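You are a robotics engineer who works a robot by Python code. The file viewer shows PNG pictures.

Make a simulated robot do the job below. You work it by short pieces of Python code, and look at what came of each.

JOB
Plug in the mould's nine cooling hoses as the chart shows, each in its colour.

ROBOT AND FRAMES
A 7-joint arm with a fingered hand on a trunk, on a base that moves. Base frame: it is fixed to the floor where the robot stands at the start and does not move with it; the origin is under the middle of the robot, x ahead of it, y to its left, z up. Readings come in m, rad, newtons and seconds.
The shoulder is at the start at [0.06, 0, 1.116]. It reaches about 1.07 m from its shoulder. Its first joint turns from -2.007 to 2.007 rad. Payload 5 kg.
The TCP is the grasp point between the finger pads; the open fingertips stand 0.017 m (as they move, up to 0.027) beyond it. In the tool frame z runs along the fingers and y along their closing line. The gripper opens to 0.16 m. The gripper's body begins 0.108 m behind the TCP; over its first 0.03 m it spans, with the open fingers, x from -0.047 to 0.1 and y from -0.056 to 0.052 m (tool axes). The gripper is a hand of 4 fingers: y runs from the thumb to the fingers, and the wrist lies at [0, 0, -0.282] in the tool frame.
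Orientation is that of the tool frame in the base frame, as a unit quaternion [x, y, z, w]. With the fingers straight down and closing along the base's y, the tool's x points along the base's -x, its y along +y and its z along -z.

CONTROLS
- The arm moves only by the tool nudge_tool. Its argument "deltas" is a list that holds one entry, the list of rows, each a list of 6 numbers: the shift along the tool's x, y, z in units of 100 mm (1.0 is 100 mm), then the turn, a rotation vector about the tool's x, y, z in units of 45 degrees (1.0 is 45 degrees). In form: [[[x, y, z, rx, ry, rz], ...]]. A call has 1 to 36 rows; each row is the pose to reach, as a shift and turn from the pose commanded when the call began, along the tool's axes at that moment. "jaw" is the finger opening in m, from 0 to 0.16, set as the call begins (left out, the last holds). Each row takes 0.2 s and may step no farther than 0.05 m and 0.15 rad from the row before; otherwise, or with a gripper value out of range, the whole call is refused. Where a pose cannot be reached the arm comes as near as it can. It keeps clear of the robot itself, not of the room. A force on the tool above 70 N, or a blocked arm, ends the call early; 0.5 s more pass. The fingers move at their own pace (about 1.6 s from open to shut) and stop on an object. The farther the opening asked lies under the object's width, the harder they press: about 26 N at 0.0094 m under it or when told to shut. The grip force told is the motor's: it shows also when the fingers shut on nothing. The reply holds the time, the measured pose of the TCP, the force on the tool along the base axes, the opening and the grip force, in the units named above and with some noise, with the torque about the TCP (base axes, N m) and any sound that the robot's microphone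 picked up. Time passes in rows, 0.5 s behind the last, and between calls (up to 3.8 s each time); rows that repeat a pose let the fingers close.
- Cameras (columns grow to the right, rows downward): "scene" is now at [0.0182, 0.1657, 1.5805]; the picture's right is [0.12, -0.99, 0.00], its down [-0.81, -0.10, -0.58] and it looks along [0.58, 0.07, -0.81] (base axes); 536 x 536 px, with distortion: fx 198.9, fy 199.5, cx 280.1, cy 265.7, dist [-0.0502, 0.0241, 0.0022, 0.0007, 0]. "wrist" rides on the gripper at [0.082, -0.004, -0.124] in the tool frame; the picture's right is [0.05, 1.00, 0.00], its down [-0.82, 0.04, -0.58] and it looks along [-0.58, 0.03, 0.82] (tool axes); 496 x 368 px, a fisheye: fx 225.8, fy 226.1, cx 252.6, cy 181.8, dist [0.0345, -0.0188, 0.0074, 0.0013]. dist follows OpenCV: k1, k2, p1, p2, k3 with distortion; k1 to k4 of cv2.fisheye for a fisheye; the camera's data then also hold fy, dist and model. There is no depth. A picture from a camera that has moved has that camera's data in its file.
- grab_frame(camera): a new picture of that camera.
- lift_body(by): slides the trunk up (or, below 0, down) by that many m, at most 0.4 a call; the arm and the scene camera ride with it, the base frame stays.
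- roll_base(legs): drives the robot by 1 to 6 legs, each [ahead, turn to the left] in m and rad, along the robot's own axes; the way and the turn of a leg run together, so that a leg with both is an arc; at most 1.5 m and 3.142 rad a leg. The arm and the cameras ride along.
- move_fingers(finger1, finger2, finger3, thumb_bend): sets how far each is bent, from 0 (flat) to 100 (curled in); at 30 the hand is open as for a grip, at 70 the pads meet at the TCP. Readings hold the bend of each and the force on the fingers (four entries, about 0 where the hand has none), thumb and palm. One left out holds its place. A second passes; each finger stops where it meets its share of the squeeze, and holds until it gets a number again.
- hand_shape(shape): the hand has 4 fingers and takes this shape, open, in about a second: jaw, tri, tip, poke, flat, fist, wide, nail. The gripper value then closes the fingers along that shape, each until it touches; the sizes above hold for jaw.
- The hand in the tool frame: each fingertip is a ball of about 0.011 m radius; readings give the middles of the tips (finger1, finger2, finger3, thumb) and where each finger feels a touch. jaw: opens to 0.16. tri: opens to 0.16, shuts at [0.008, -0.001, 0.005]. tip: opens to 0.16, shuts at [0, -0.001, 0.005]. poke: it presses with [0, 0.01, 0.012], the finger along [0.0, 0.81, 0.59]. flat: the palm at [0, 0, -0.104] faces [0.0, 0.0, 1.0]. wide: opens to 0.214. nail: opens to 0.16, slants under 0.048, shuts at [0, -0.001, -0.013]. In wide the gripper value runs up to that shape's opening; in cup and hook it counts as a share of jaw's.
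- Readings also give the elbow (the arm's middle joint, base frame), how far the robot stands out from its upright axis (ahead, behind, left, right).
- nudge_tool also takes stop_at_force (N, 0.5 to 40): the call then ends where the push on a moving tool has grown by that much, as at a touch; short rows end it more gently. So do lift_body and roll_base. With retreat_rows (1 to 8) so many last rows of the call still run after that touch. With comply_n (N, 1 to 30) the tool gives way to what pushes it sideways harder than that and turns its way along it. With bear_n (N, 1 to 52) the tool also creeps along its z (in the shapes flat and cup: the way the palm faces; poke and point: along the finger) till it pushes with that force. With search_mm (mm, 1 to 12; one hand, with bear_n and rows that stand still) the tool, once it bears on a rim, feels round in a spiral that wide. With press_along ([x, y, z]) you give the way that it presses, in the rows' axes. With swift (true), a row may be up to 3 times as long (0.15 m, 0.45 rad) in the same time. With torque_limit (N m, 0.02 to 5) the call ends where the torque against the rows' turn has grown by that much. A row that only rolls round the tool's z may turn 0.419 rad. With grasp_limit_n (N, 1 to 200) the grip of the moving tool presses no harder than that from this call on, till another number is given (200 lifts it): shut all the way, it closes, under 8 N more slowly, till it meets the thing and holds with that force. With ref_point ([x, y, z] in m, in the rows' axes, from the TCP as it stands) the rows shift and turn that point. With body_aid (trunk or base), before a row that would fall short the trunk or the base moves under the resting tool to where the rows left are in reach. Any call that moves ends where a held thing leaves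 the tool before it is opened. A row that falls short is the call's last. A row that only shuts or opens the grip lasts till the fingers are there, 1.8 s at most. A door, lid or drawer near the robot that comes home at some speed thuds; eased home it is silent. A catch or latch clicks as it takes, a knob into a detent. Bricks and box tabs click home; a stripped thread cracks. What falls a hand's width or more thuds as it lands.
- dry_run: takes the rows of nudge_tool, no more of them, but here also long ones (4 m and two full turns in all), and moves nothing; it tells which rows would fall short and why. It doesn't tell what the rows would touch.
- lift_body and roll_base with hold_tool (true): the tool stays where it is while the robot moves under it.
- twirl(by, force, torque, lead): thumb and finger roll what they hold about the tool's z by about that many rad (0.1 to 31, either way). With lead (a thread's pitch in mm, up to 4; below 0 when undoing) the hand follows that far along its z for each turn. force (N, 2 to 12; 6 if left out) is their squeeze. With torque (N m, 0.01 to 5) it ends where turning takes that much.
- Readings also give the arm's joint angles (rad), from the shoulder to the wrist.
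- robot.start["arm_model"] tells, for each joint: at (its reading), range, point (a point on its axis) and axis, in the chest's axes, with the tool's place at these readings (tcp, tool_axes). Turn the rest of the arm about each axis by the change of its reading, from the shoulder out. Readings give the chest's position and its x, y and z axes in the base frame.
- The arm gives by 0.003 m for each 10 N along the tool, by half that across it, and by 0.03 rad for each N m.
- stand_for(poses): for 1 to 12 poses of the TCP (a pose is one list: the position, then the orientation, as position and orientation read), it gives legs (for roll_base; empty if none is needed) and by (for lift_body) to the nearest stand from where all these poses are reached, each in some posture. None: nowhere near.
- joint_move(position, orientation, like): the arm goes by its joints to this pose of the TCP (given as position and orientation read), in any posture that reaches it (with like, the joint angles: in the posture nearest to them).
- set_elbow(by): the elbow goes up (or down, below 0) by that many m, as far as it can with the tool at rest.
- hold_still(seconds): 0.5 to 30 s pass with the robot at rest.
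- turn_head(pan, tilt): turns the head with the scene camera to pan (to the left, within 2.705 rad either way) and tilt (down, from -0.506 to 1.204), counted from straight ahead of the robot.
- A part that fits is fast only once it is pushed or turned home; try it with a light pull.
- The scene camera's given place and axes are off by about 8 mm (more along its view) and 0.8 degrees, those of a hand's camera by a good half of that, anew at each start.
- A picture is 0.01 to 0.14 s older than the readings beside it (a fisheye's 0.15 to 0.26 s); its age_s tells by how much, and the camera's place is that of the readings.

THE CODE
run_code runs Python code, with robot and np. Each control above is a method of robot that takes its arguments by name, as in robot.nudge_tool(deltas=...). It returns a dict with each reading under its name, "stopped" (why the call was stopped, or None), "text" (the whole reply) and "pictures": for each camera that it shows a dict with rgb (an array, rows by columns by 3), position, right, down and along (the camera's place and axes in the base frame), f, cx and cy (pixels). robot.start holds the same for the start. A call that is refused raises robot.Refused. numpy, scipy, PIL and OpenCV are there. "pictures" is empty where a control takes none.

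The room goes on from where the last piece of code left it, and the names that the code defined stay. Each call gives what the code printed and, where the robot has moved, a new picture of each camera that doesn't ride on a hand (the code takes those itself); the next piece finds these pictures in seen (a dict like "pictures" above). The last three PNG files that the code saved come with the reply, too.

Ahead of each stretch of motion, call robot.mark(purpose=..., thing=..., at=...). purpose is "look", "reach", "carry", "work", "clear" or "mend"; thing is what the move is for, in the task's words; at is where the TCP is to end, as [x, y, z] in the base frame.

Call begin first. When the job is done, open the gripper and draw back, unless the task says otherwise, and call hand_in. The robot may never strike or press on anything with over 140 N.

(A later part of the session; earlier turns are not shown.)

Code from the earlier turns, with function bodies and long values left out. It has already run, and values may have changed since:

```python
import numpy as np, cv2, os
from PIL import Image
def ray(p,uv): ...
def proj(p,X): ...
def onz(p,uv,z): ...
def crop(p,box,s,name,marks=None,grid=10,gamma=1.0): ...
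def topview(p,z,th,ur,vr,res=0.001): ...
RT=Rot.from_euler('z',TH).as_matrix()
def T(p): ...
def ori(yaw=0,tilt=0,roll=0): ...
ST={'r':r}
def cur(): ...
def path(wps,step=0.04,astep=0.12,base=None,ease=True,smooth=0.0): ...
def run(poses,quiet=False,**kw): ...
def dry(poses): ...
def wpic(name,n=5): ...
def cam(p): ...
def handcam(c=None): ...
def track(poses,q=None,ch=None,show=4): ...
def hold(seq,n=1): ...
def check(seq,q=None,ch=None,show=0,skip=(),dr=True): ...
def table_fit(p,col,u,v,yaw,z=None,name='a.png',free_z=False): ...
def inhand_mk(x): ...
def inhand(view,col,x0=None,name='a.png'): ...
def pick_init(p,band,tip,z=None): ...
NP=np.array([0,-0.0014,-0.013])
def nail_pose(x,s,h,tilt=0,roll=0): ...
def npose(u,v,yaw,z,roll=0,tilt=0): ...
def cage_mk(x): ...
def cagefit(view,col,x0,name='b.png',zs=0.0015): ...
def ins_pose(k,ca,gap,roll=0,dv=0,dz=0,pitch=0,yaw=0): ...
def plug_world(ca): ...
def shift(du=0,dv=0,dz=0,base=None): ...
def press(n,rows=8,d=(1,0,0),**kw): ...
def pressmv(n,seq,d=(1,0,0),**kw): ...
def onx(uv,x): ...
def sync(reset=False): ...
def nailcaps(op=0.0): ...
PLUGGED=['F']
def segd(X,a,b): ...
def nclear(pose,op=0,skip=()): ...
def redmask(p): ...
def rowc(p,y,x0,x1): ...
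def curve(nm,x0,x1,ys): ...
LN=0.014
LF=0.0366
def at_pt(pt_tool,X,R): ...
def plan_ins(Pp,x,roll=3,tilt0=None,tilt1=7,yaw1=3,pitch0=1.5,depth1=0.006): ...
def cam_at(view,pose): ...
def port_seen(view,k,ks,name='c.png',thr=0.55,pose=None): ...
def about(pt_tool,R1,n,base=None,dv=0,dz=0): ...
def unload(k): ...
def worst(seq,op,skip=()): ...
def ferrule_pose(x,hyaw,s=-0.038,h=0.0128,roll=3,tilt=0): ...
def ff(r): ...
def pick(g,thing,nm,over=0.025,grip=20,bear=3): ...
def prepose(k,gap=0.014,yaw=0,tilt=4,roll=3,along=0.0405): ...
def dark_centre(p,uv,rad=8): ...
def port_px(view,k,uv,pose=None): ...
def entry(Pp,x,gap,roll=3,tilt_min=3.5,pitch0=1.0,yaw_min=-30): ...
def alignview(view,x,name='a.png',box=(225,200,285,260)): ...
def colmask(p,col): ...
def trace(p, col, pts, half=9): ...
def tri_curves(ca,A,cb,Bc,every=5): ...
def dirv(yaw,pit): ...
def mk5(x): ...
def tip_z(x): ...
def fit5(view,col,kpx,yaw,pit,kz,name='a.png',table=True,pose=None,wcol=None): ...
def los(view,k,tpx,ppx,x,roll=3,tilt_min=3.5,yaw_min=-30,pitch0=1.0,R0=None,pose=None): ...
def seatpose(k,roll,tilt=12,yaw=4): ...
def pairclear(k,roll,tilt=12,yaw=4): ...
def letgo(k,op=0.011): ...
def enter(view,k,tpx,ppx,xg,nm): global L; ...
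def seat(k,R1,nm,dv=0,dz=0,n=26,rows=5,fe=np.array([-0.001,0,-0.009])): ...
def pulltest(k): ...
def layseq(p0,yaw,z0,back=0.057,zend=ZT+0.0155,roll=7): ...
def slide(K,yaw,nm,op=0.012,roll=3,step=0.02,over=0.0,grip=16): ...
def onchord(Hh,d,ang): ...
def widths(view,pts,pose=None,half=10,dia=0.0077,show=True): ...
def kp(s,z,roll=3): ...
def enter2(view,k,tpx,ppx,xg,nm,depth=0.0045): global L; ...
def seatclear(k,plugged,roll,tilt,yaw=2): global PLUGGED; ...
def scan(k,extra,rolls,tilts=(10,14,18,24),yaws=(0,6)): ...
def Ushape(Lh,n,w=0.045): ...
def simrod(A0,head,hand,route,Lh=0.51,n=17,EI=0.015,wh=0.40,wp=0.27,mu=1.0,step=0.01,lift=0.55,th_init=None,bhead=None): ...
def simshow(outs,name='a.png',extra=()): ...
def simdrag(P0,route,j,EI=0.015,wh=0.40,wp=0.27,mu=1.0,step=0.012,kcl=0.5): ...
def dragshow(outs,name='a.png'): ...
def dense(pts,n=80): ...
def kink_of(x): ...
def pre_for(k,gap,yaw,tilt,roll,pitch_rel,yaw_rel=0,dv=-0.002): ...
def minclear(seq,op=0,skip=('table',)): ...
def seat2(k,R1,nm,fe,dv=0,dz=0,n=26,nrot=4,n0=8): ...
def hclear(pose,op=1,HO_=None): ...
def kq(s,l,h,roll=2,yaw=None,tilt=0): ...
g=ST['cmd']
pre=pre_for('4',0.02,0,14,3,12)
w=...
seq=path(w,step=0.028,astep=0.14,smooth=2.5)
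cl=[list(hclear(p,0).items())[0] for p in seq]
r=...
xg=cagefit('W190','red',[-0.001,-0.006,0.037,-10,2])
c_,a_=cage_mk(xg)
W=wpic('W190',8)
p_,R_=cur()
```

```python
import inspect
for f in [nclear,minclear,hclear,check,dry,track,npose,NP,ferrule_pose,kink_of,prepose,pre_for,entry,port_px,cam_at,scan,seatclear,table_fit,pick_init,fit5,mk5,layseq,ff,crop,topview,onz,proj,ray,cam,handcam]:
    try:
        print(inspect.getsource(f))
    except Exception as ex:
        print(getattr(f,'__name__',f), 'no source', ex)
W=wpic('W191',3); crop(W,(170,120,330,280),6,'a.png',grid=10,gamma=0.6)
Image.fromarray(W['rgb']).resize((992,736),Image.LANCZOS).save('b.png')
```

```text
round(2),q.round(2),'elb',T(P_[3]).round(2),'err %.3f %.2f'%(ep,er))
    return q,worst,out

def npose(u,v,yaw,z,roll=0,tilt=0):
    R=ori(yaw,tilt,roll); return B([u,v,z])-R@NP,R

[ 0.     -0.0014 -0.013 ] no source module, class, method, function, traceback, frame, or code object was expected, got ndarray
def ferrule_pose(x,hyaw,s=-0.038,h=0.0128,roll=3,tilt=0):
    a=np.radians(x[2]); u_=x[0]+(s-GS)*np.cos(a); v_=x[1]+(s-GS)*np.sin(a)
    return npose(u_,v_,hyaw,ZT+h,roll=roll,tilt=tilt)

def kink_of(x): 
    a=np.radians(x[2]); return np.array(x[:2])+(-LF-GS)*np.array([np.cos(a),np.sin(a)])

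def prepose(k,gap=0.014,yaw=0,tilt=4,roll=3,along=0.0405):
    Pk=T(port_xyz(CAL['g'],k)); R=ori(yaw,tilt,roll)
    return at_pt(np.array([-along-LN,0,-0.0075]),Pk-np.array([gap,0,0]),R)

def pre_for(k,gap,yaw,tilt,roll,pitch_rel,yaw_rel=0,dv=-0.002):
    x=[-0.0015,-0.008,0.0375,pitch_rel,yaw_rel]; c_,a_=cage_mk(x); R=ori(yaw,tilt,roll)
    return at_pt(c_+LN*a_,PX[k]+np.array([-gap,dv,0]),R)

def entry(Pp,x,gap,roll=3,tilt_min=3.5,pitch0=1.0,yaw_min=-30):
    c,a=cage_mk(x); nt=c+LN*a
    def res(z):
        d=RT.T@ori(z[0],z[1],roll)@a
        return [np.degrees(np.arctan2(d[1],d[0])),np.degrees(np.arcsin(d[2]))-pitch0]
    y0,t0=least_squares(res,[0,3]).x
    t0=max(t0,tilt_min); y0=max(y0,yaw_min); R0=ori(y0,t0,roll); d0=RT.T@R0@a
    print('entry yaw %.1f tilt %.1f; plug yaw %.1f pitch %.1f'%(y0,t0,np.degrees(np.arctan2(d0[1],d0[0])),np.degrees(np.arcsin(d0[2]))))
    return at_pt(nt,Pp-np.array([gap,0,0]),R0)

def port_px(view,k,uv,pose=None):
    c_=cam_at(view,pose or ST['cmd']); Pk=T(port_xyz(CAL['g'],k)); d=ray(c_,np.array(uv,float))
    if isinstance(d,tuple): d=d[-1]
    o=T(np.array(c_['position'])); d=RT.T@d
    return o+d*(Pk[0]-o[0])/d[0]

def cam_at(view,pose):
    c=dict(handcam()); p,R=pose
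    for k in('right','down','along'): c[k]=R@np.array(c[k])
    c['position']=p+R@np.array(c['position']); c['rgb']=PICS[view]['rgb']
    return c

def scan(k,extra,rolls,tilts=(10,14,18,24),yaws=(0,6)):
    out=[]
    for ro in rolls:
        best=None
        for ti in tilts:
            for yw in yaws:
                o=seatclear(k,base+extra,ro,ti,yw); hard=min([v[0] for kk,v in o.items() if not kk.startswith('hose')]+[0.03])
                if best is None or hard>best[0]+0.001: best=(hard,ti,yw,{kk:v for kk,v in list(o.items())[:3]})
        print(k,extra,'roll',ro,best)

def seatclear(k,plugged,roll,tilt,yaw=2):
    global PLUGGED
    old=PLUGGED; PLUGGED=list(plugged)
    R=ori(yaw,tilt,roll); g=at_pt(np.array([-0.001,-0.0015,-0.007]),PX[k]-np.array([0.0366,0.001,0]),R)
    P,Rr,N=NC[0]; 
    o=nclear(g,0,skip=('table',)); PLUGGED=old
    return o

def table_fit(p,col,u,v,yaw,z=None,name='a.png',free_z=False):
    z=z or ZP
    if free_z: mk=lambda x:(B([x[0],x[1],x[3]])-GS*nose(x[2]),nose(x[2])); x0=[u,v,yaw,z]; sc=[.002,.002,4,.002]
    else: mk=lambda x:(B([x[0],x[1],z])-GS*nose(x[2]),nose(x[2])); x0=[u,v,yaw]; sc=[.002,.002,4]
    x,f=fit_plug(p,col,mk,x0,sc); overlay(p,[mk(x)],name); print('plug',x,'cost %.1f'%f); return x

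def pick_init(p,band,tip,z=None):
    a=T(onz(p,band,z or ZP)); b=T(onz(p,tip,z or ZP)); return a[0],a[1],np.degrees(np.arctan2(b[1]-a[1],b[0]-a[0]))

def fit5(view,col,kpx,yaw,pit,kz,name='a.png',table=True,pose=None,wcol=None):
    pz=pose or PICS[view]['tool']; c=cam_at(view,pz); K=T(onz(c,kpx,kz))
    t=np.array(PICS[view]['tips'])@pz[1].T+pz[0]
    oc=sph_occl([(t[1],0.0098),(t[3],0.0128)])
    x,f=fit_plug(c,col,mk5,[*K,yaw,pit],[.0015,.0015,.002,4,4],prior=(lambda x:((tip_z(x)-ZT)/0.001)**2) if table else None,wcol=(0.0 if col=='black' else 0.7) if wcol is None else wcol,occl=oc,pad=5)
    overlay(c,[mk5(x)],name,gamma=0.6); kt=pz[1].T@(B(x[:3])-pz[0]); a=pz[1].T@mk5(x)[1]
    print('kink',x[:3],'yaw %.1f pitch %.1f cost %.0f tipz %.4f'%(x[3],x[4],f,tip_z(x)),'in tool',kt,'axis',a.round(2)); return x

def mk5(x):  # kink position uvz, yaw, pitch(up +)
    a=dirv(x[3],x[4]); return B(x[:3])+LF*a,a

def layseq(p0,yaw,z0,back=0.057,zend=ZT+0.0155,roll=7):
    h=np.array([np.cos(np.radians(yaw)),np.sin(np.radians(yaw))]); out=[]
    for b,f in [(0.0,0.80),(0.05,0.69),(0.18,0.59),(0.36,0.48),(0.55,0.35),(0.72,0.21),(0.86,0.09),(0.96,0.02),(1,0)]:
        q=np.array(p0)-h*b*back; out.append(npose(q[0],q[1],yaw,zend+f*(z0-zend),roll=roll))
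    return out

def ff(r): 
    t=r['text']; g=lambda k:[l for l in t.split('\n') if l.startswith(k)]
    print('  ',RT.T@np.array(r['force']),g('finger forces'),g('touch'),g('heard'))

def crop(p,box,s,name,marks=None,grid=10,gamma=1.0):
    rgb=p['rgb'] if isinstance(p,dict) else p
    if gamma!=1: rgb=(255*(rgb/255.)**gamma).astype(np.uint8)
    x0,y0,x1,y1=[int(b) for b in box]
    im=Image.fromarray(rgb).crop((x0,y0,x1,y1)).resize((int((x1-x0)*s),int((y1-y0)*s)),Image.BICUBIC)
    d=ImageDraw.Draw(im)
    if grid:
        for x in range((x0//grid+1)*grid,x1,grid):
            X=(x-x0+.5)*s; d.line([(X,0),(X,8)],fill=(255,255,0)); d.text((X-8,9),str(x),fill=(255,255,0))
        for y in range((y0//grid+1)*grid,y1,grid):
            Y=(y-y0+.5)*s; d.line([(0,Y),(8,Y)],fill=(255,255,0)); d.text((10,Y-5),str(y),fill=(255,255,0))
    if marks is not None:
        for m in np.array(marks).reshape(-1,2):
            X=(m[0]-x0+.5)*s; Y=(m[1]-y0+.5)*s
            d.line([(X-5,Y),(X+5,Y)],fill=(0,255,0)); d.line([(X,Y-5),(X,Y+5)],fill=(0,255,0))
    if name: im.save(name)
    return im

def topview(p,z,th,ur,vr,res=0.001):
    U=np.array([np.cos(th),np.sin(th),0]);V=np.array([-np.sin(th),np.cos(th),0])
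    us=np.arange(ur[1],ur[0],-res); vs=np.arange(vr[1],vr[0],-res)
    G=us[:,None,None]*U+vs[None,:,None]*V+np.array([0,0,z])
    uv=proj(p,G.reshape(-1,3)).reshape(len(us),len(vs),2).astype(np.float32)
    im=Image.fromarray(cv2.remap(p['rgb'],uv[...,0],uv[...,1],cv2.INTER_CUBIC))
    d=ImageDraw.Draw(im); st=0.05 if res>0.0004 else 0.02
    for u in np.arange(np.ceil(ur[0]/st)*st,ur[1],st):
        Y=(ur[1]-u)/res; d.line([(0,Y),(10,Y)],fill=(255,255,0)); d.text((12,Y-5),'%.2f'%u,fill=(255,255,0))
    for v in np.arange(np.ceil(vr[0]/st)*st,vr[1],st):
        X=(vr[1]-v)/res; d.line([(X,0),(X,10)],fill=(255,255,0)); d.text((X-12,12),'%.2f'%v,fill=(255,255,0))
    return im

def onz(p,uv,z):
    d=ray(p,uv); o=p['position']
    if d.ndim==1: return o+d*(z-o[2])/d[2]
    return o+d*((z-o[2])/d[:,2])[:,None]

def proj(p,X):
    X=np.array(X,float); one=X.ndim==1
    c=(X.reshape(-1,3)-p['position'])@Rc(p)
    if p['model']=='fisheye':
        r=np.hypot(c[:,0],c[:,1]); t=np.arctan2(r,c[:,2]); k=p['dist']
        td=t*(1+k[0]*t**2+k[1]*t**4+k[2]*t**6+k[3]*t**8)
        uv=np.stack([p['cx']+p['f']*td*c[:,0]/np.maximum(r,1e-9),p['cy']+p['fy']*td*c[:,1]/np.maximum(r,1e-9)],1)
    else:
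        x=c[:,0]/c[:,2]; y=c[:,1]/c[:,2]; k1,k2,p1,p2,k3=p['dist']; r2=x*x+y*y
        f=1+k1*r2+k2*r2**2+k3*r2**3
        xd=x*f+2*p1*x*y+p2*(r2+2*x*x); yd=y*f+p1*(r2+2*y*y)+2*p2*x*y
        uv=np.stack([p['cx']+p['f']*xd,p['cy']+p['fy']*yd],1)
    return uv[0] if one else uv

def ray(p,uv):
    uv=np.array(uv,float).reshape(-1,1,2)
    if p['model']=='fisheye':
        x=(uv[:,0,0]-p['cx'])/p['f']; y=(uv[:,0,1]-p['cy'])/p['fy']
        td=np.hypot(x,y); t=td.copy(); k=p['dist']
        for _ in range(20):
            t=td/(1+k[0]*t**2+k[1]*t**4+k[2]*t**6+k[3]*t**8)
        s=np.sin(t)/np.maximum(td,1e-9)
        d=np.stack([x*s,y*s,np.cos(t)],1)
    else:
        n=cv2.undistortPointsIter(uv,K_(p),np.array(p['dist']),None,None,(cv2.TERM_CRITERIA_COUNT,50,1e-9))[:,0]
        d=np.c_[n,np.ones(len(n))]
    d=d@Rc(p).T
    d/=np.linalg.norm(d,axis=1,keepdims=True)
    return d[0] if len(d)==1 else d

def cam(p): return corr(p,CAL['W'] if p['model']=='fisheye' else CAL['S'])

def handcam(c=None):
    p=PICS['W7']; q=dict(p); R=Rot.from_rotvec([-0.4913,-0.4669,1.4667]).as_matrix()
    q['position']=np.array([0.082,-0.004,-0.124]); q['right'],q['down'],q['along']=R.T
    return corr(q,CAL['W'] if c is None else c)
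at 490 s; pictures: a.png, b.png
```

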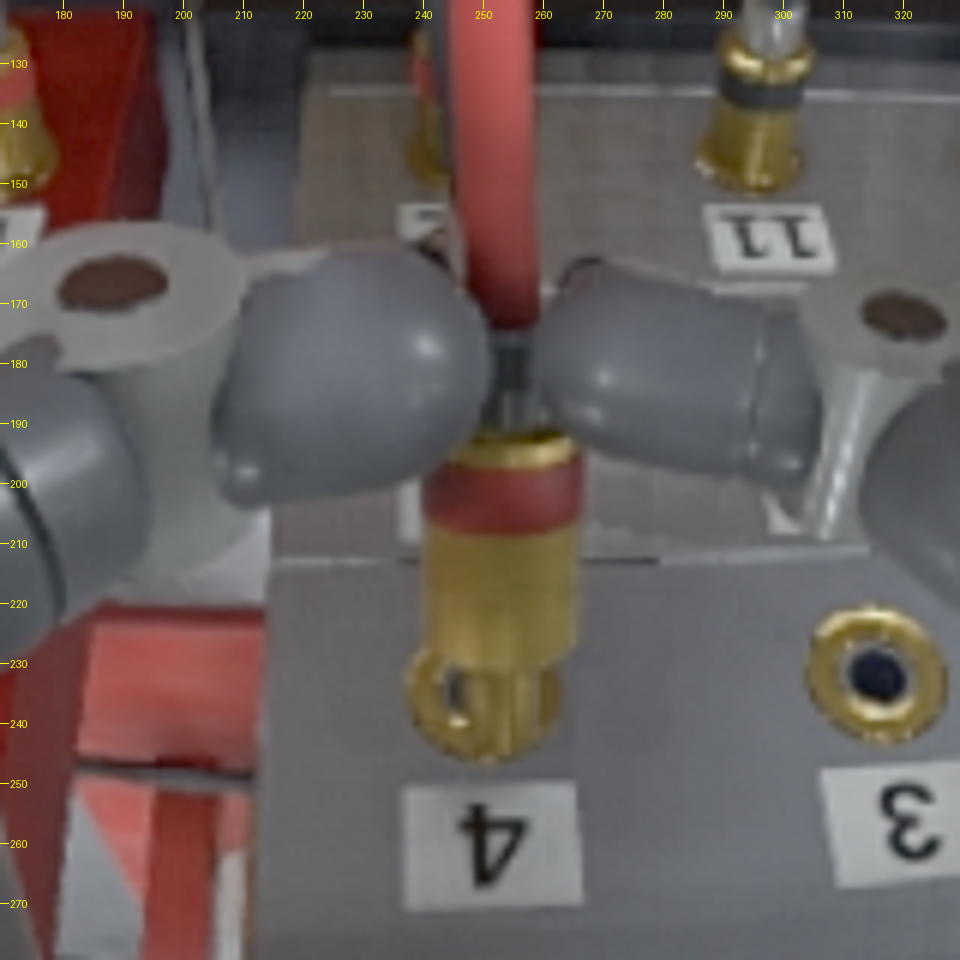

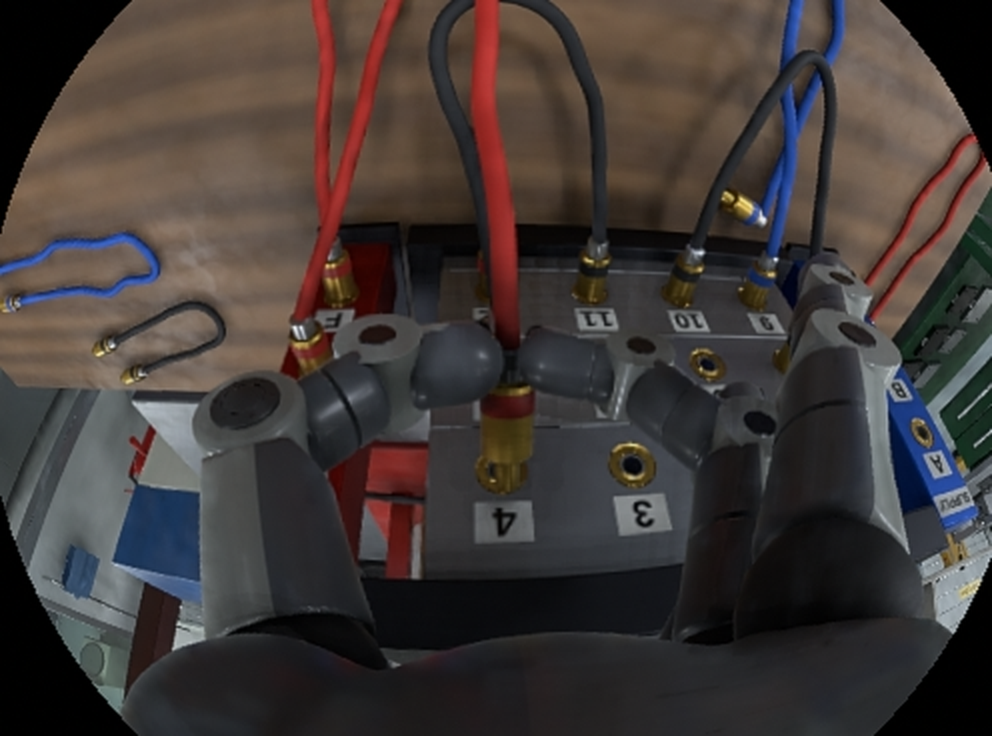

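```python
R0=ori(3,14,3)
L=los('W191','4',(253.2,243.0),(250.3,235),xg,R0=R0)
g=L['at'](-0.006)
print(T(g[0]),nclear(g,0))
g2=L['at'](0.001); print(T(g2[0]),nclear(g2,0))
robot.mark(purpose='carry',thing='red hose E, second plug to port 4',at=[float(x) for x in g2[0]])
r=run(hold(path([g],step=0.015),1),stop_at_force=6); ff(r)
W=wpic('W192',3); crop(W,(205,160,295,270),8,'a.png',grid=5,gamma=0.55)
xg=cagefit('W192','red',xg)
```

```text
port [0.7327 0.0829 1.0365] tip now [0.704  0.0832 1.0576] ray [ 0.9   0.11 -0.42]
[0.686  0.0806 1.0068] {'mould': (0.0148, 'f30'), 'top': (0.0164, 'f32'), 'foot': (0.0187, 'body0'), 'chart': (0.0289, 'body0')}
[0.693  0.0814 1.0035] {'mould': (0.0078, 'f30'), 'top': (0.0103, 'f32'), 'foot': (0.0112, 'body0'), 'chart': (0.0219, 'body0')}
t 492.1 uvz [0.684  0.0802 1.005 ] F(uvz) [-0.6 -0.3 -0.3] Tq [ 0.01 -0.01 -0.02] gap 0.0016 grip 4.9 stop None
   q [-0.119, 0.663, 0.583, 1.705, -0.735, 0.778, -1.274] elbow [ 0.318 -0.075  1.491] chest z 1.2091
   >> touch: [-, [-0.0004, 0.0032, -0.0069], -, [-0.0021, -0.0066, -0.0082]]
   >> joints allow a turn about the tool's z of: [5.76, -1.92]
   >> stops so far: 1, the hardest at 97 N
   [-0.5636 -0.304  -0.3   ] ['finger forces: [0.0, 4.2, 0.0, 0.1, 4.2, 0.1]'] ['touch: [-, [-0.0004, 0.0032, -0.0069], -, [-0.0021, -0.0066, -0.0082]]'] []
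cage: y -0.0004 z -0.0042 along 0.0367 pitch -18.5 yaw 1.5 cost 249
at 492 s; pictures: scene, a.png, b.png
```

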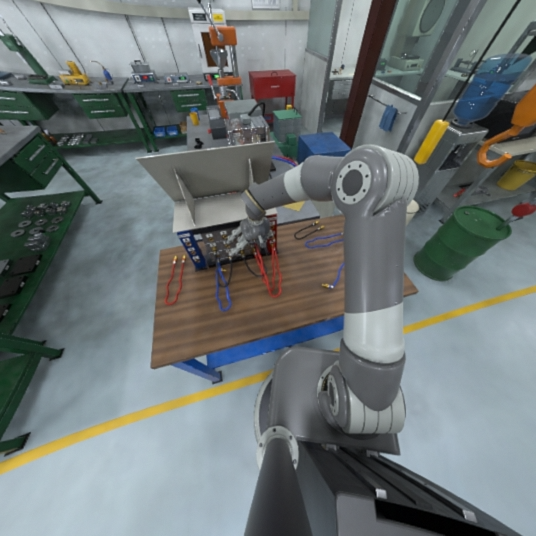

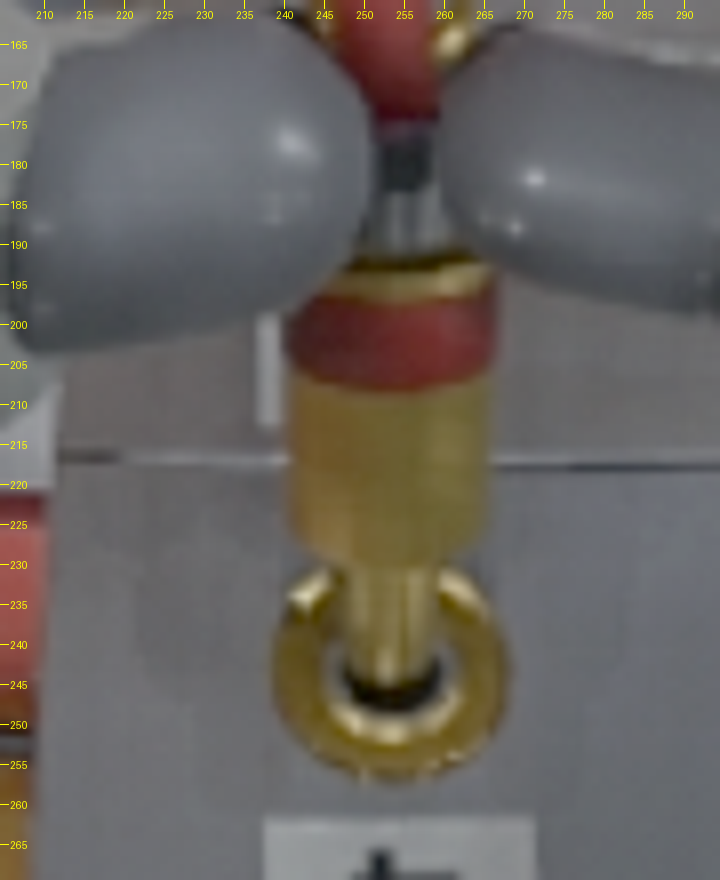

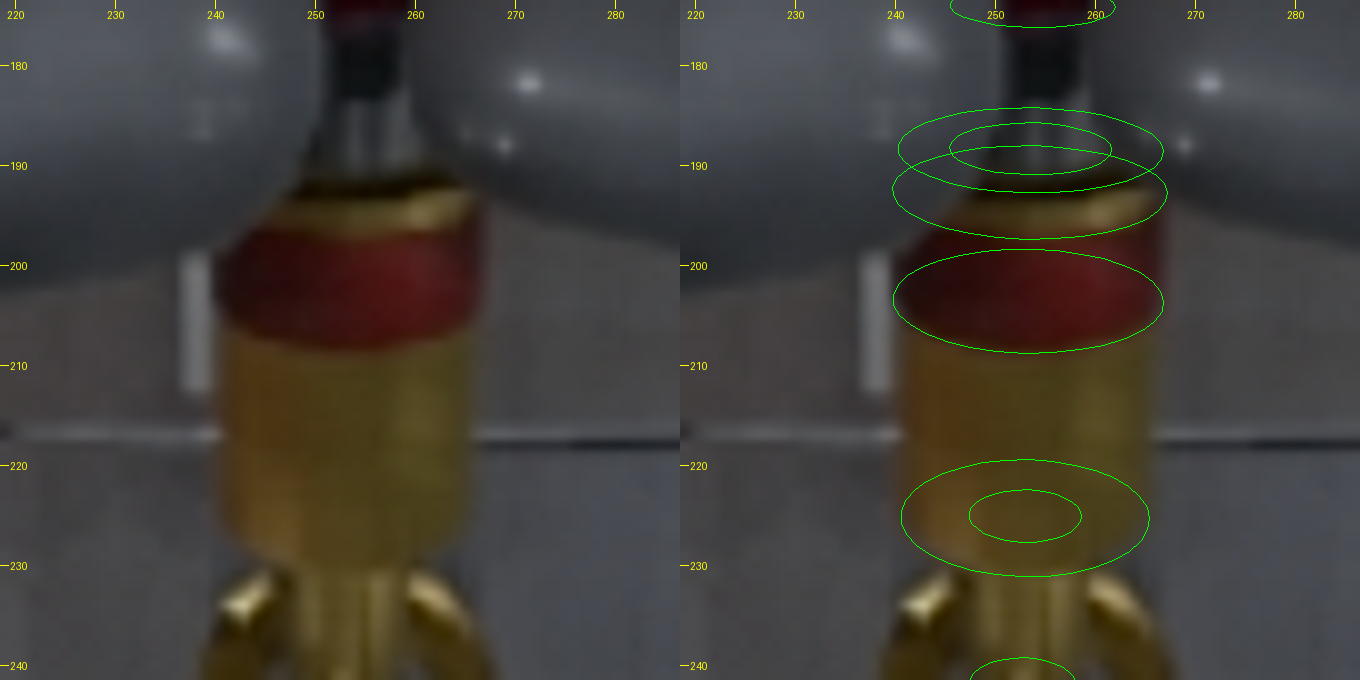

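```python
for yw in (3,6,9):
    print(yw,seatclear('4',PLUGGED,3,14,yw))
L=los('W192','4',(253.2,242.3),(253.3,243.0),xg,R0=ST['cmd'][1])
seq=[L['at'](s) for s in (-0.004,-0.002,-0.0005,0.001)]+[L['at'](0.001,0.001),L['at'](0.001,0.002)]
robot.mark(purpose='work',thing='red hose E, second plug into port 4',at=[float(x) for x in seq[-1][0]])
r=run(seq,stop_at_force=2.5); ff(r)
print('tip',T(cur()[0]+cur()[1]@L['nt'])-L['Pp'])
W=wpic('W193',3); crop(W,(205,160,295,270),8,'a.png',grid=5,gamma=0.55)
xg=cagefit('W193','red',xg)
```

```text
3 {'top': (0.0023, 'f31'), 'mould': (0.004, 'f30'), 'foot': (0.0069, 'f32'), 'chart': (0.0175, 'f32')}
6 {'top': (0.0065, 'f31'), 'mould': (0.0097, 'f30'), 'foot': (0.0101, 'f32'), 'chart': (0.016, 'body0')}
9 {'top': (0.0108, 'f31'), 'foot': (0.0132, 'f32'), 'chart': (0.014, 'body0'), 'mould': (0.0155, 'f30')}
port [0.7327 0.083  1.0365] tip now [0.7277 0.0824 1.0383] ray [ 0.9   0.11 -0.42]
t 493.8 uvz [0.6907 0.0803 1.0047] F(uvz) [ 0.4  0.2 -1. ] Tq [0.02 0.   0.01] gap 0.0016 grip 4.9 stop None
   q [-0.127, 0.681, 0.578, 1.677, -0.74, 0.789, -1.281] elbow [ 0.322 -0.074  1.488] chest z 1.2091
   >> touch: [-, [-0.0009, 0.0051, -0.0072], -, [-0.0024, -0.0072, -0.0093]]
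   >> joints allow a turn about the tool's z of: [5.76, -1.92]
   >> stops so far: 1, the hardest at 97 N
   [ 0.3934  0.1589 -1.    ] ['finger forces: [0.0, 4.1, 0.0, 0.0, 4.2, 0.1]'] ['touch: [-, [-0.0009, 0.0051, -0.0072], -, [-0.0024, -0.0072, -0.0093]]'] []
tip [-0.0002 -0.0009 -0.0005]
cage: y -0.0008 z -0.0025 along 0.0392 pitch -36.1 yaw 1.8 cost 290
at 494 s; pictures: scene, a.png, b.png
```

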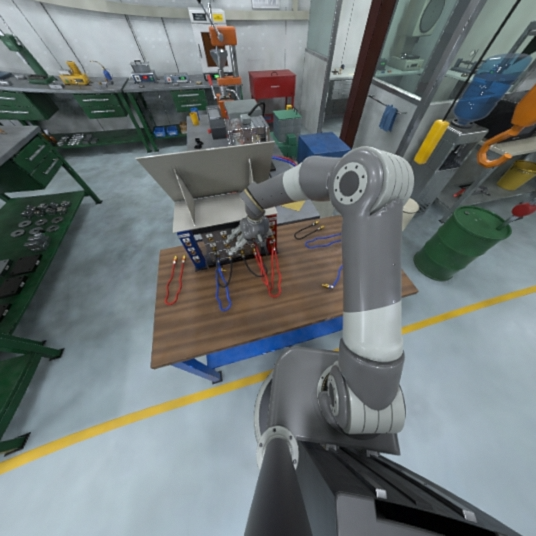

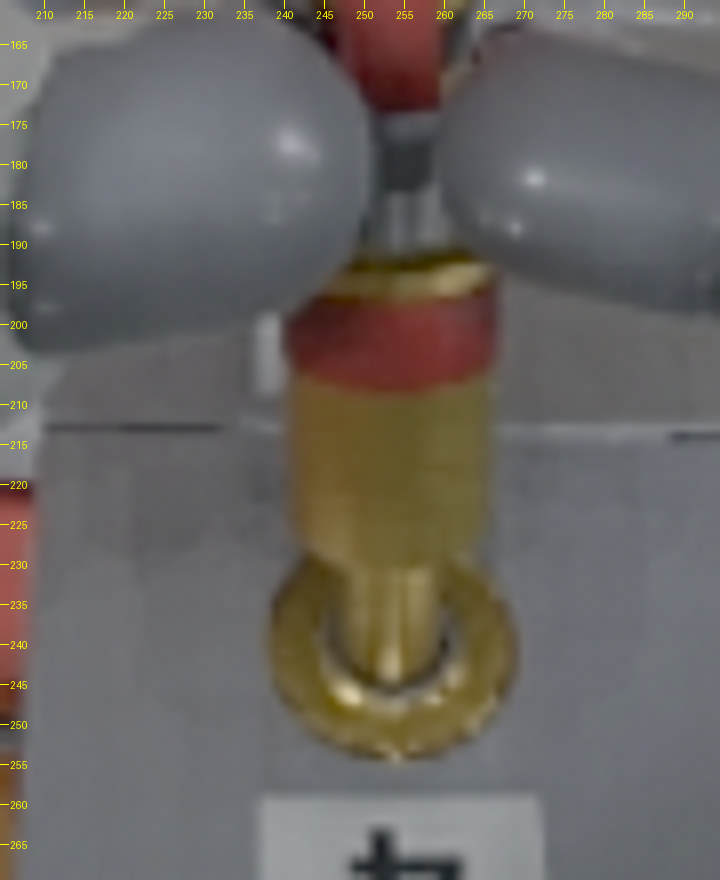

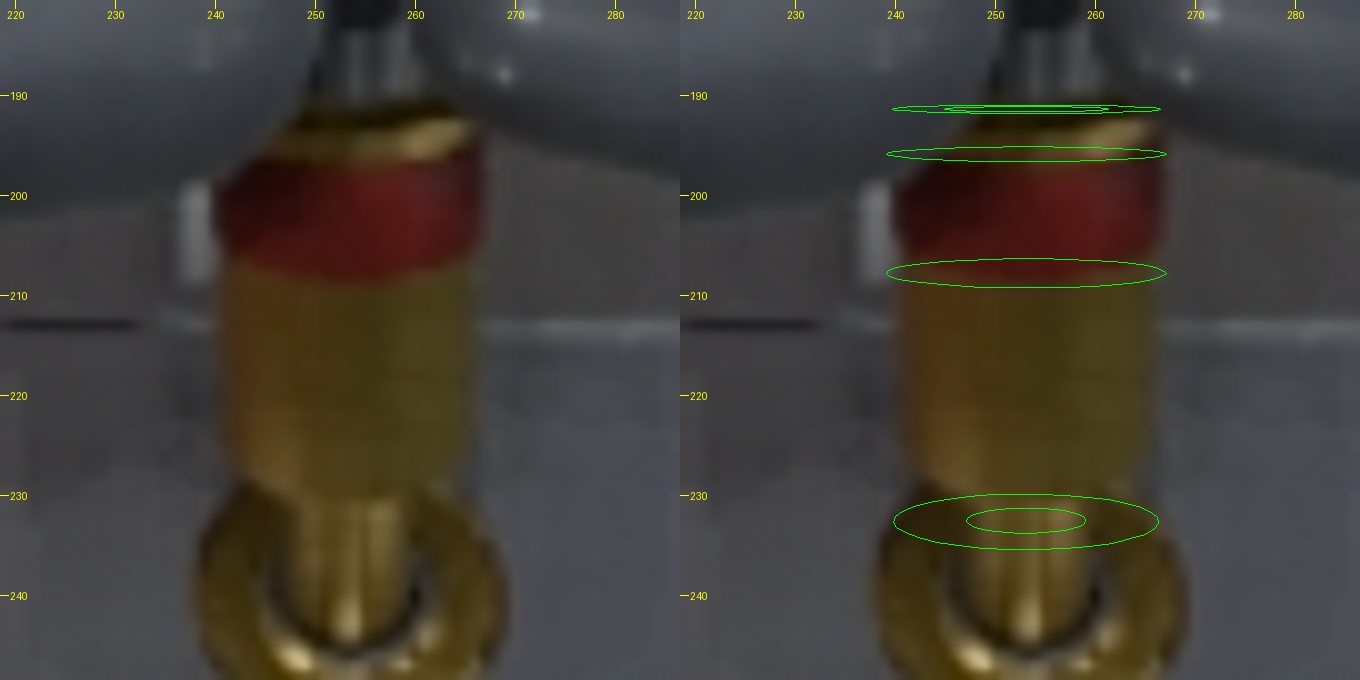

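```python
xg=np.array([-0.0004,-0.0042,0.0367,-18.5,1.5])
cg=np.array([0,-0.0004,-0.0042]); R0=ST['cmd'][1]
c0=T(ST['cmd'][0]+R0@cg); t0=T(ST['cmd'][0]+R0@L['nt']); d0=t0-c0; Lr=np.linalg.norm(d0); th0=np.degrees(np.arcsin(d0[2]/Lr))
print(c0,t0,Lr,th0, 'port',L['Pp'])
seq=[]
for f,dep in zip((0.03,0.15,0.32,0.52,0.72,0.9,1.0),(0.001,0.0015,0.002,0.0027,0.0034,0.004,0.0045)):
    th=np.radians(th0+(3-th0)*f)
    cv=c0[1]+(L['Pp'][1]-0.0003-c0[1])*f
    seq.append(at_pt(cg,np.array([t0[0]+dep-Lr*np.cos(th),cv,t0[2]-0.001*f-Lr*np.sin(th)]),R0))
print([T(s[0]) for s in seq][-1],nclear(seq[-1],0),nclear(seq[1],0))
r=run(seq,stop_at_force=7); ff(r)
W=wpic('W194',3); crop(W,(205,160,295,270),8,'a.png',grid=5,gamma=0.55)
xg=cagefit('W194','red',[-0.0004,-0.006,0.0367,10,0])
```

```text
[0.693  0.0807 1.0086] [0.7357 0.0831 1.036 ] 0.05080967802246242 32.63742424204933 port [0.7327 0.083  1.0365]
[0.6905 0.0834 1.0283] {'top': (0.0084, 'f31'), 'mould': (0.0103, 'f30'), 'foot': (0.0128, 'f32'), 'chart': (0.0236, 'f32')} {'mould': (0.0073, 'f30'), 'top': (0.009, 'f32'), 'foot': (0.0117, 'body0'), 'chart': (0.0215, 'body0')}
t 495.7 uvz [0.6882 0.0816 1.0282] F(uvz) [-0.1  0.1 -0.5] Tq [ 0.06 -0.02  0.  ] gap 0.0009 grip 11.9 stop None
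   q [-0.113, 0.641, 0.599, 1.679, -0.723, 0.831, -1.309] elbow [ 0.309 -0.074  1.5  ] chest z 1.2091
   >> touch: [-, [-0.0021, 0.0048, -0.0023], -, [-0.0036, -0.0065, -0.0029]]
   >> joints allow a turn about the tool's z of: [5.934, -1.92]
   >> stops so far: 1, the hardest at 97 N
   [-0.053   0.1311 -0.5   ] ['finger forces: [0.0, 9.3, 0.0, 0.0, 10.0, 0.0]'] ['touch: [-, [-0.0021, 0.0048, -0.0023], -, [-0.0036, -0.0065, -0.0029]]'] []
cage: y -0.0006 z -0.0055 along 0.0347 pitch -19.8 yaw 1.7 cost 75
at 496 s; pictures: scene, a.png, b.png
```

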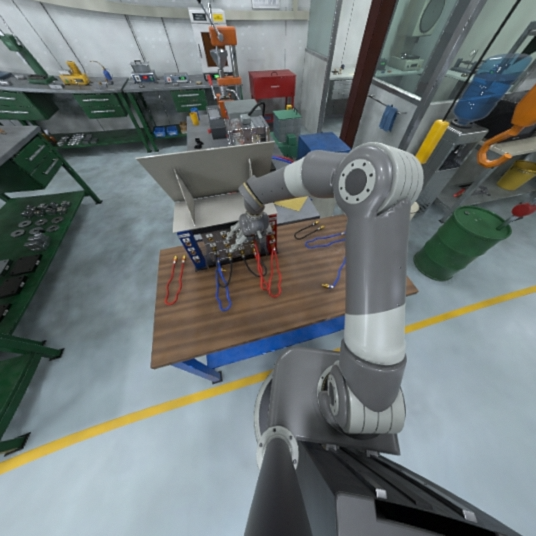

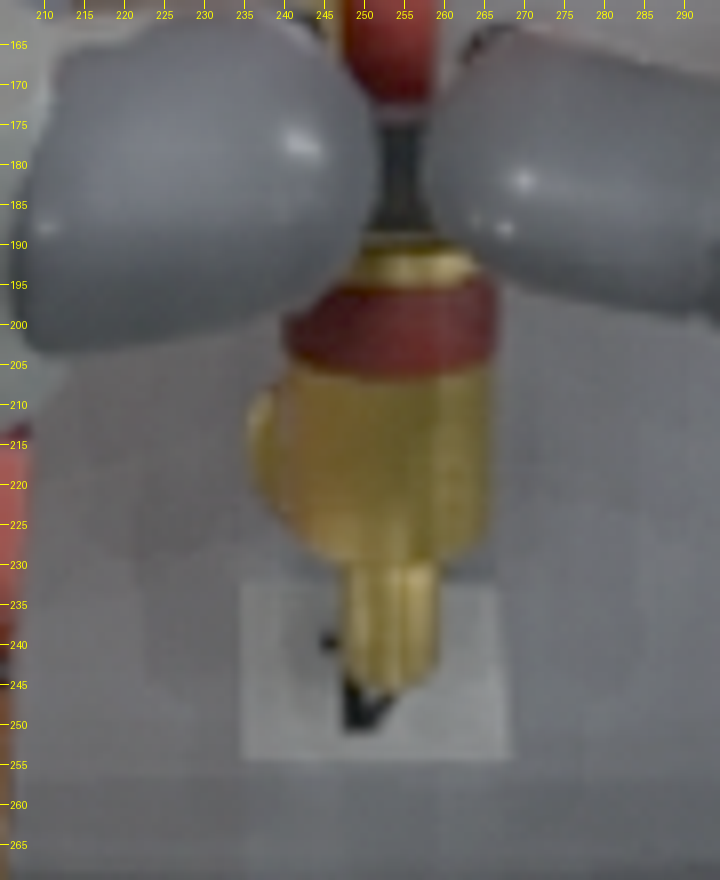

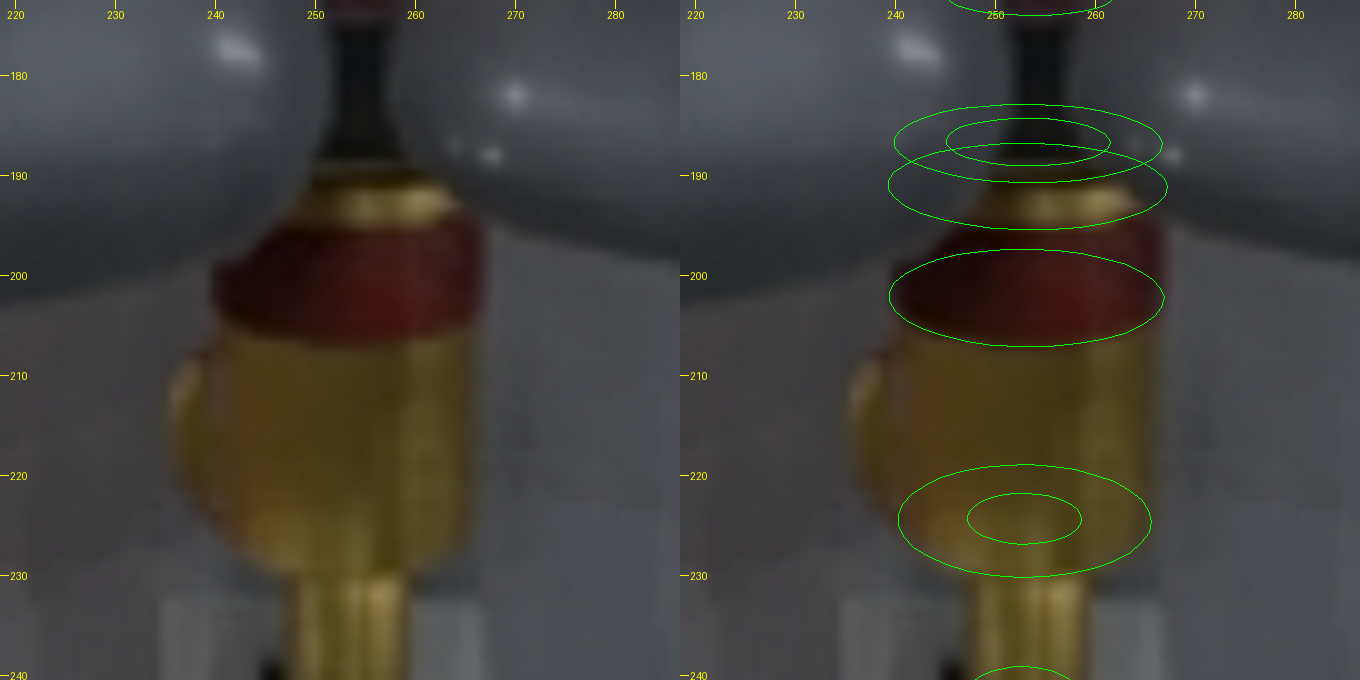

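```python
robot.mark(purpose='mend',thing='red hose E, second plug into port 4',at=[float(x) for x in L['at'](0.002,0.002)[0]])
seq=path([shift(-0.004,-0.001,-0.012),L['at'](-0.003)],step=0.007,ease=False)+[L['at'](0.0),L['at'](0.002),L['at'](0.0025,0.002)]
r=run(seq,stop_at_force=4); ff(r)
print('tip',T(cur()[0]+cur()[1]@L['nt'])-L['Pp'])
r=pressmv(4,[ST['cmd']]*3,d=(np.cos(0.3),0,np.sin(0.3))); ff(r)
print('tip',T(cur()[0]+cur()[1]@L['nt'])-L['Pp'])
W=wpic('W195',3); crop(W,(205,160,295,270),8,'a.png',grid=5,gamma=0.55)
```

```text
t 497.7 uvz [0.6925 0.08   1.0035] F(uvz) [ 0.1 -0.2 -0.2] Tq [ 0.03 -0.03  0.01] gap 0.0008 grip 11.9 stop None
   q [-0.115, 0.691, 0.597, 1.674, -0.764, 0.796, -1.269] elbow [ 0.324 -0.078  1.483] chest z 1.2087
   >> touch: [-, [-0.0031, 0.0039, -0.003], -, [-0.0027, -0.0063, -0.0031]]
   >> joints allow a turn about the tool's z of: [5.76, -1.92]
   >> stops so far: 1, the hardest at 97 N
   [ 0.145  -0.1702 -0.2   ] ['finger forces: [0.0, 10.8, 0.0, 0.0, 11.4, 0.0]'] ['touch: [-, [-0.0031, 0.0039, -0.003], -, [-0.0027, -0.0063, -0.0031]]'] []
tip [ 0.0016 -0.0012 -0.0017]
   (ended 0.0017 m, 0.002 rad off the last row)
t 498.4 uvz [0.6944 0.0803 1.0042] F(uvz) [-2.3 -0.4 -1.2] Tq [-0.02 -0.11 -0.01] gap 0.0008 grip 11.9 stop None
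   q [-0.115, 0.693, 0.597, 1.669, -0.764, 0.798, -1.271] elbow [ 0.321 -0.081  1.488] chest z 1.2087
   >> touch: [-, [-0.0031, 0.0038, -0.0036], -, [-0.0034, -0.007, -0.0039]]
   >> joints allow a turn about the tool's z of: [5.76, -1.92]
   >> stops so far: 1, the hardest at 97 N
   [-3.7575  0.6173 -1.4   ] ['finger forces: [0.0, 12.2, 0.0, 0.0, 13.9, 0.1]'] ['touch: [-, [-0.0031, 0.0038, -0.0036], -, [-0.0034, -0.007, -0.0039]]'] []
tip [ 0.0034 -0.0009 -0.0009]
at 500 s; pictures: scene, a.png
```

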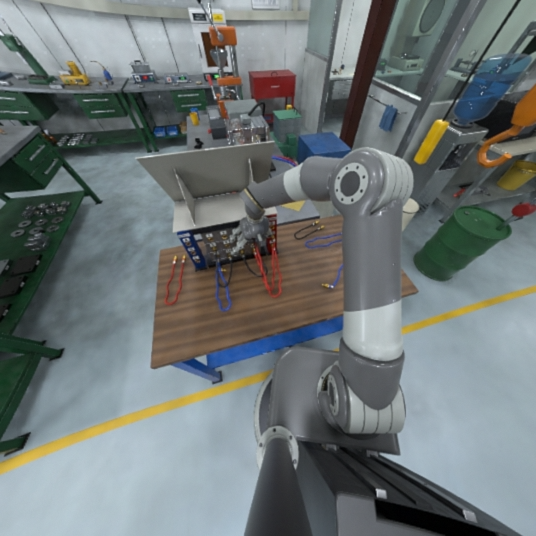

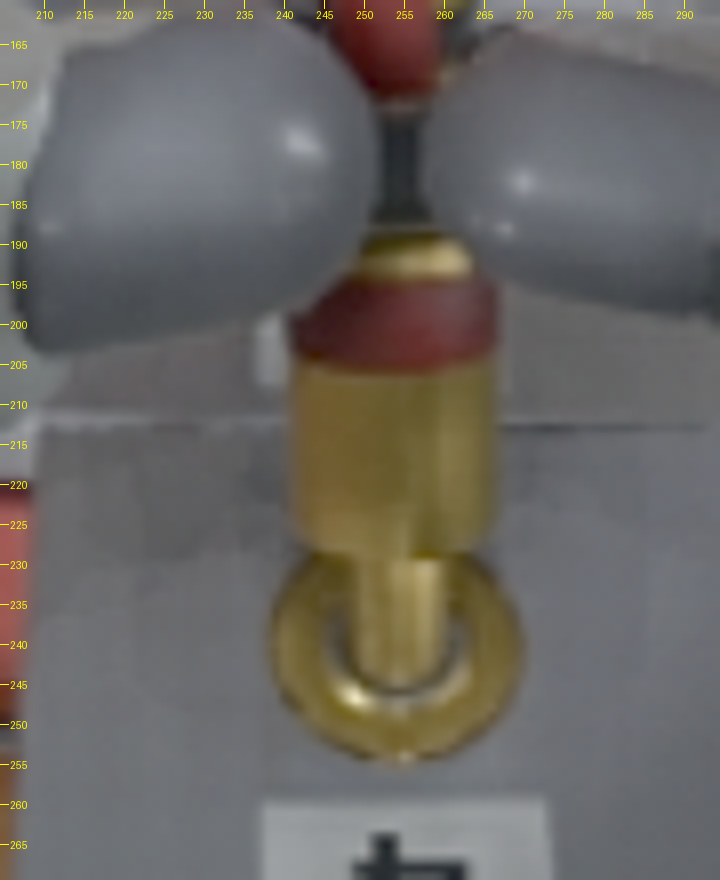

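```python
def arcseq(th0,th1,n,Lr=0.049):
    return [shift(Lr*(np.cos(np.radians(th0))-np.cos(np.radians(t))),0,Lr*(np.sin(np.radians(th0))-np.sin(np.radians(t)))) for t in np.linspace(th0,th1,n+1)[1:]]
robot.mark(purpose='work',thing='red hose E, second plug into port 4',at=[float(x) for x in shift(0.004,0,0.027)[0]])
r=pressmv(6,[ST['cmd']]+arcseq(34,22,4),d=(np.cos(0.4),0,np.sin(0.4))); ff(r)
W=wpic('W196',3); crop(W,(205,160,295,270),8,'a.png',grid=5,gamma=0.55)
```

```text
(ended 0.0011 m, 0.000 rad off the last row)
t 501.4 uvz [0.6904 0.0807 1.0129] F(uvz) [-4.3 -0.4 -0.6] Tq [ 0.02 -0.03  0.  ] gap 0.0008 grip 12.1 stop None
   q [-0.108, 0.672, 0.606, 1.679, -0.756, 0.81, -1.279] elbow [ 0.315 -0.08   1.492] chest z 1.2088
   >> touch: [-, [-0.001, 0.0047, -0.0036], -, [0.0005, -0.0072, -0.0041]]
   >> joints allow a turn about the tool's z of: [5.76, -1.92]
   >> stops so far: 1, the hardest at 97 N
   [-4.3185 -0.4483 -0.6   ] ['finger forces: [0.0, 10.6, 0.1, 0.0, 11.0, 0.0]'] ['touch: [-, [-0.001, 0.0047, -0.0036], -, [0.0005, -0.0072, -0.0041]]'] []
at 501 s; pictures: scene, a.png
```

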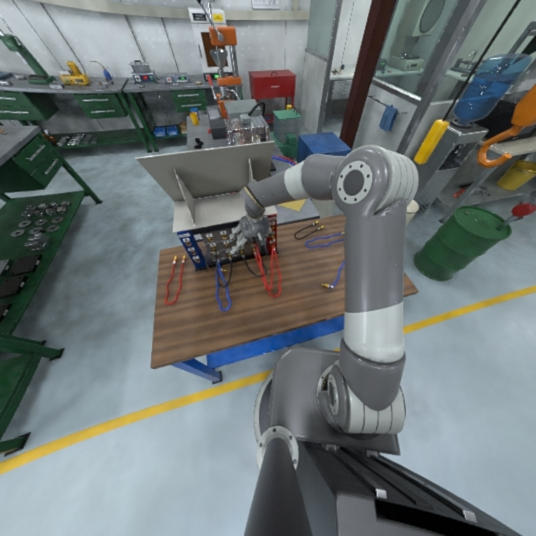

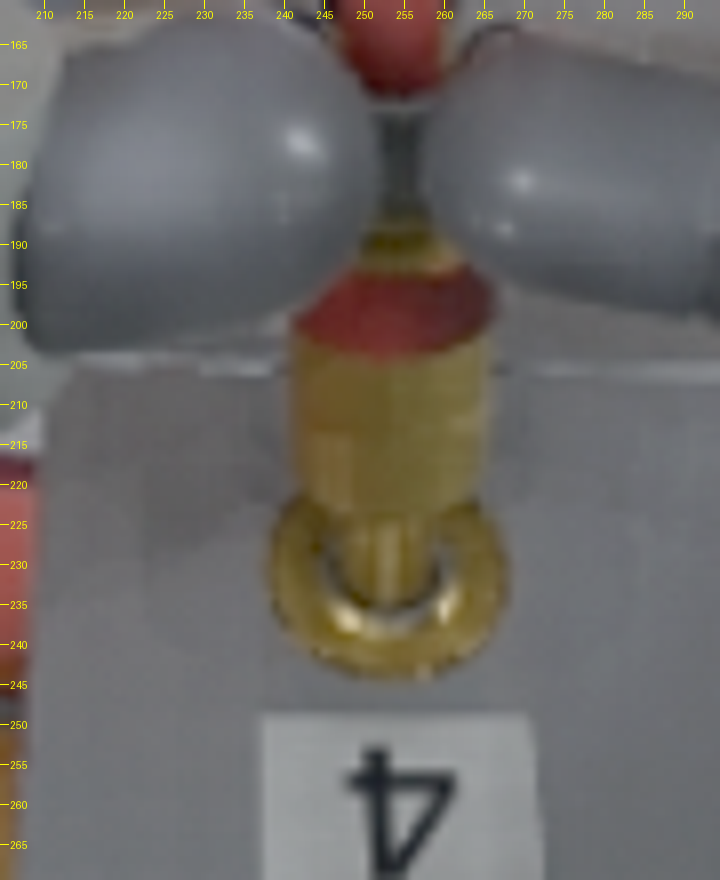

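```python
cg=np.array([0,-0.0006,-0.005]); R1=ori(6,14,3)
cn=T(ST['cmd'][0]+ST['cmd'][1]@cg); print(cn, L['Pp'])
seq=about(cg,R1,6,dv=L['Pp'][1]-0.0005-cn[1],dz=L['Pp'][2]+0.0005-cn[2])
seq=[shift(-0.004*min(1,(i+1)/4),0,0,base=s) for i,s in enumerate(seq)]
r=pressmv(6,seq,d=(1,0,0)); ff(r)
print('cage',T(cur()[0]+cur()[1]@cg)-L['Pp'])
W=wpic('W197',3); crop(W,(205,160,295,270),8,'a.png',grid=5,gamma=0.55)
```

```text
[0.6893 0.0798 1.0177] [0.7327 0.083  1.0365]
   (ended 0.0031 m, 0.013 rad off the last row)
t 503.0 uvz [0.688  0.0811 1.0309] F(uvz) [-5.  -1.1 -4.8] Tq [ 0.03  0.15 -0.13] gap 0.0004 grip 12.1 stop None
   q [-0.086, 0.653, 0.635, 1.669, -0.747, 0.857, -1.358] elbow [ 0.309 -0.08   1.496] chest z 1.2087
   >> touch: [-, [-0.0029, 0.003, -0.0051], -, [-0.0058, -0.0076, -0.0026]]
   >> joints allow a turn about the tool's z of: [5.934, -1.745]
   >> stops so far: 1, the hardest at 97 N
   [-5.0383 -1.1204 -4.8   ] ['finger forces: [0.0, 12.9, 0.1, 0.1, 32.6, 0.1]'] ['touch: [-, [-0.0029, 0.003, -0.0051], -, [-0.0058, -0.0076, -0.0026]]'] []
cage [-0.0458 -0.0028 -0.0008]
at 503 s; pictures: scene, a.png
```

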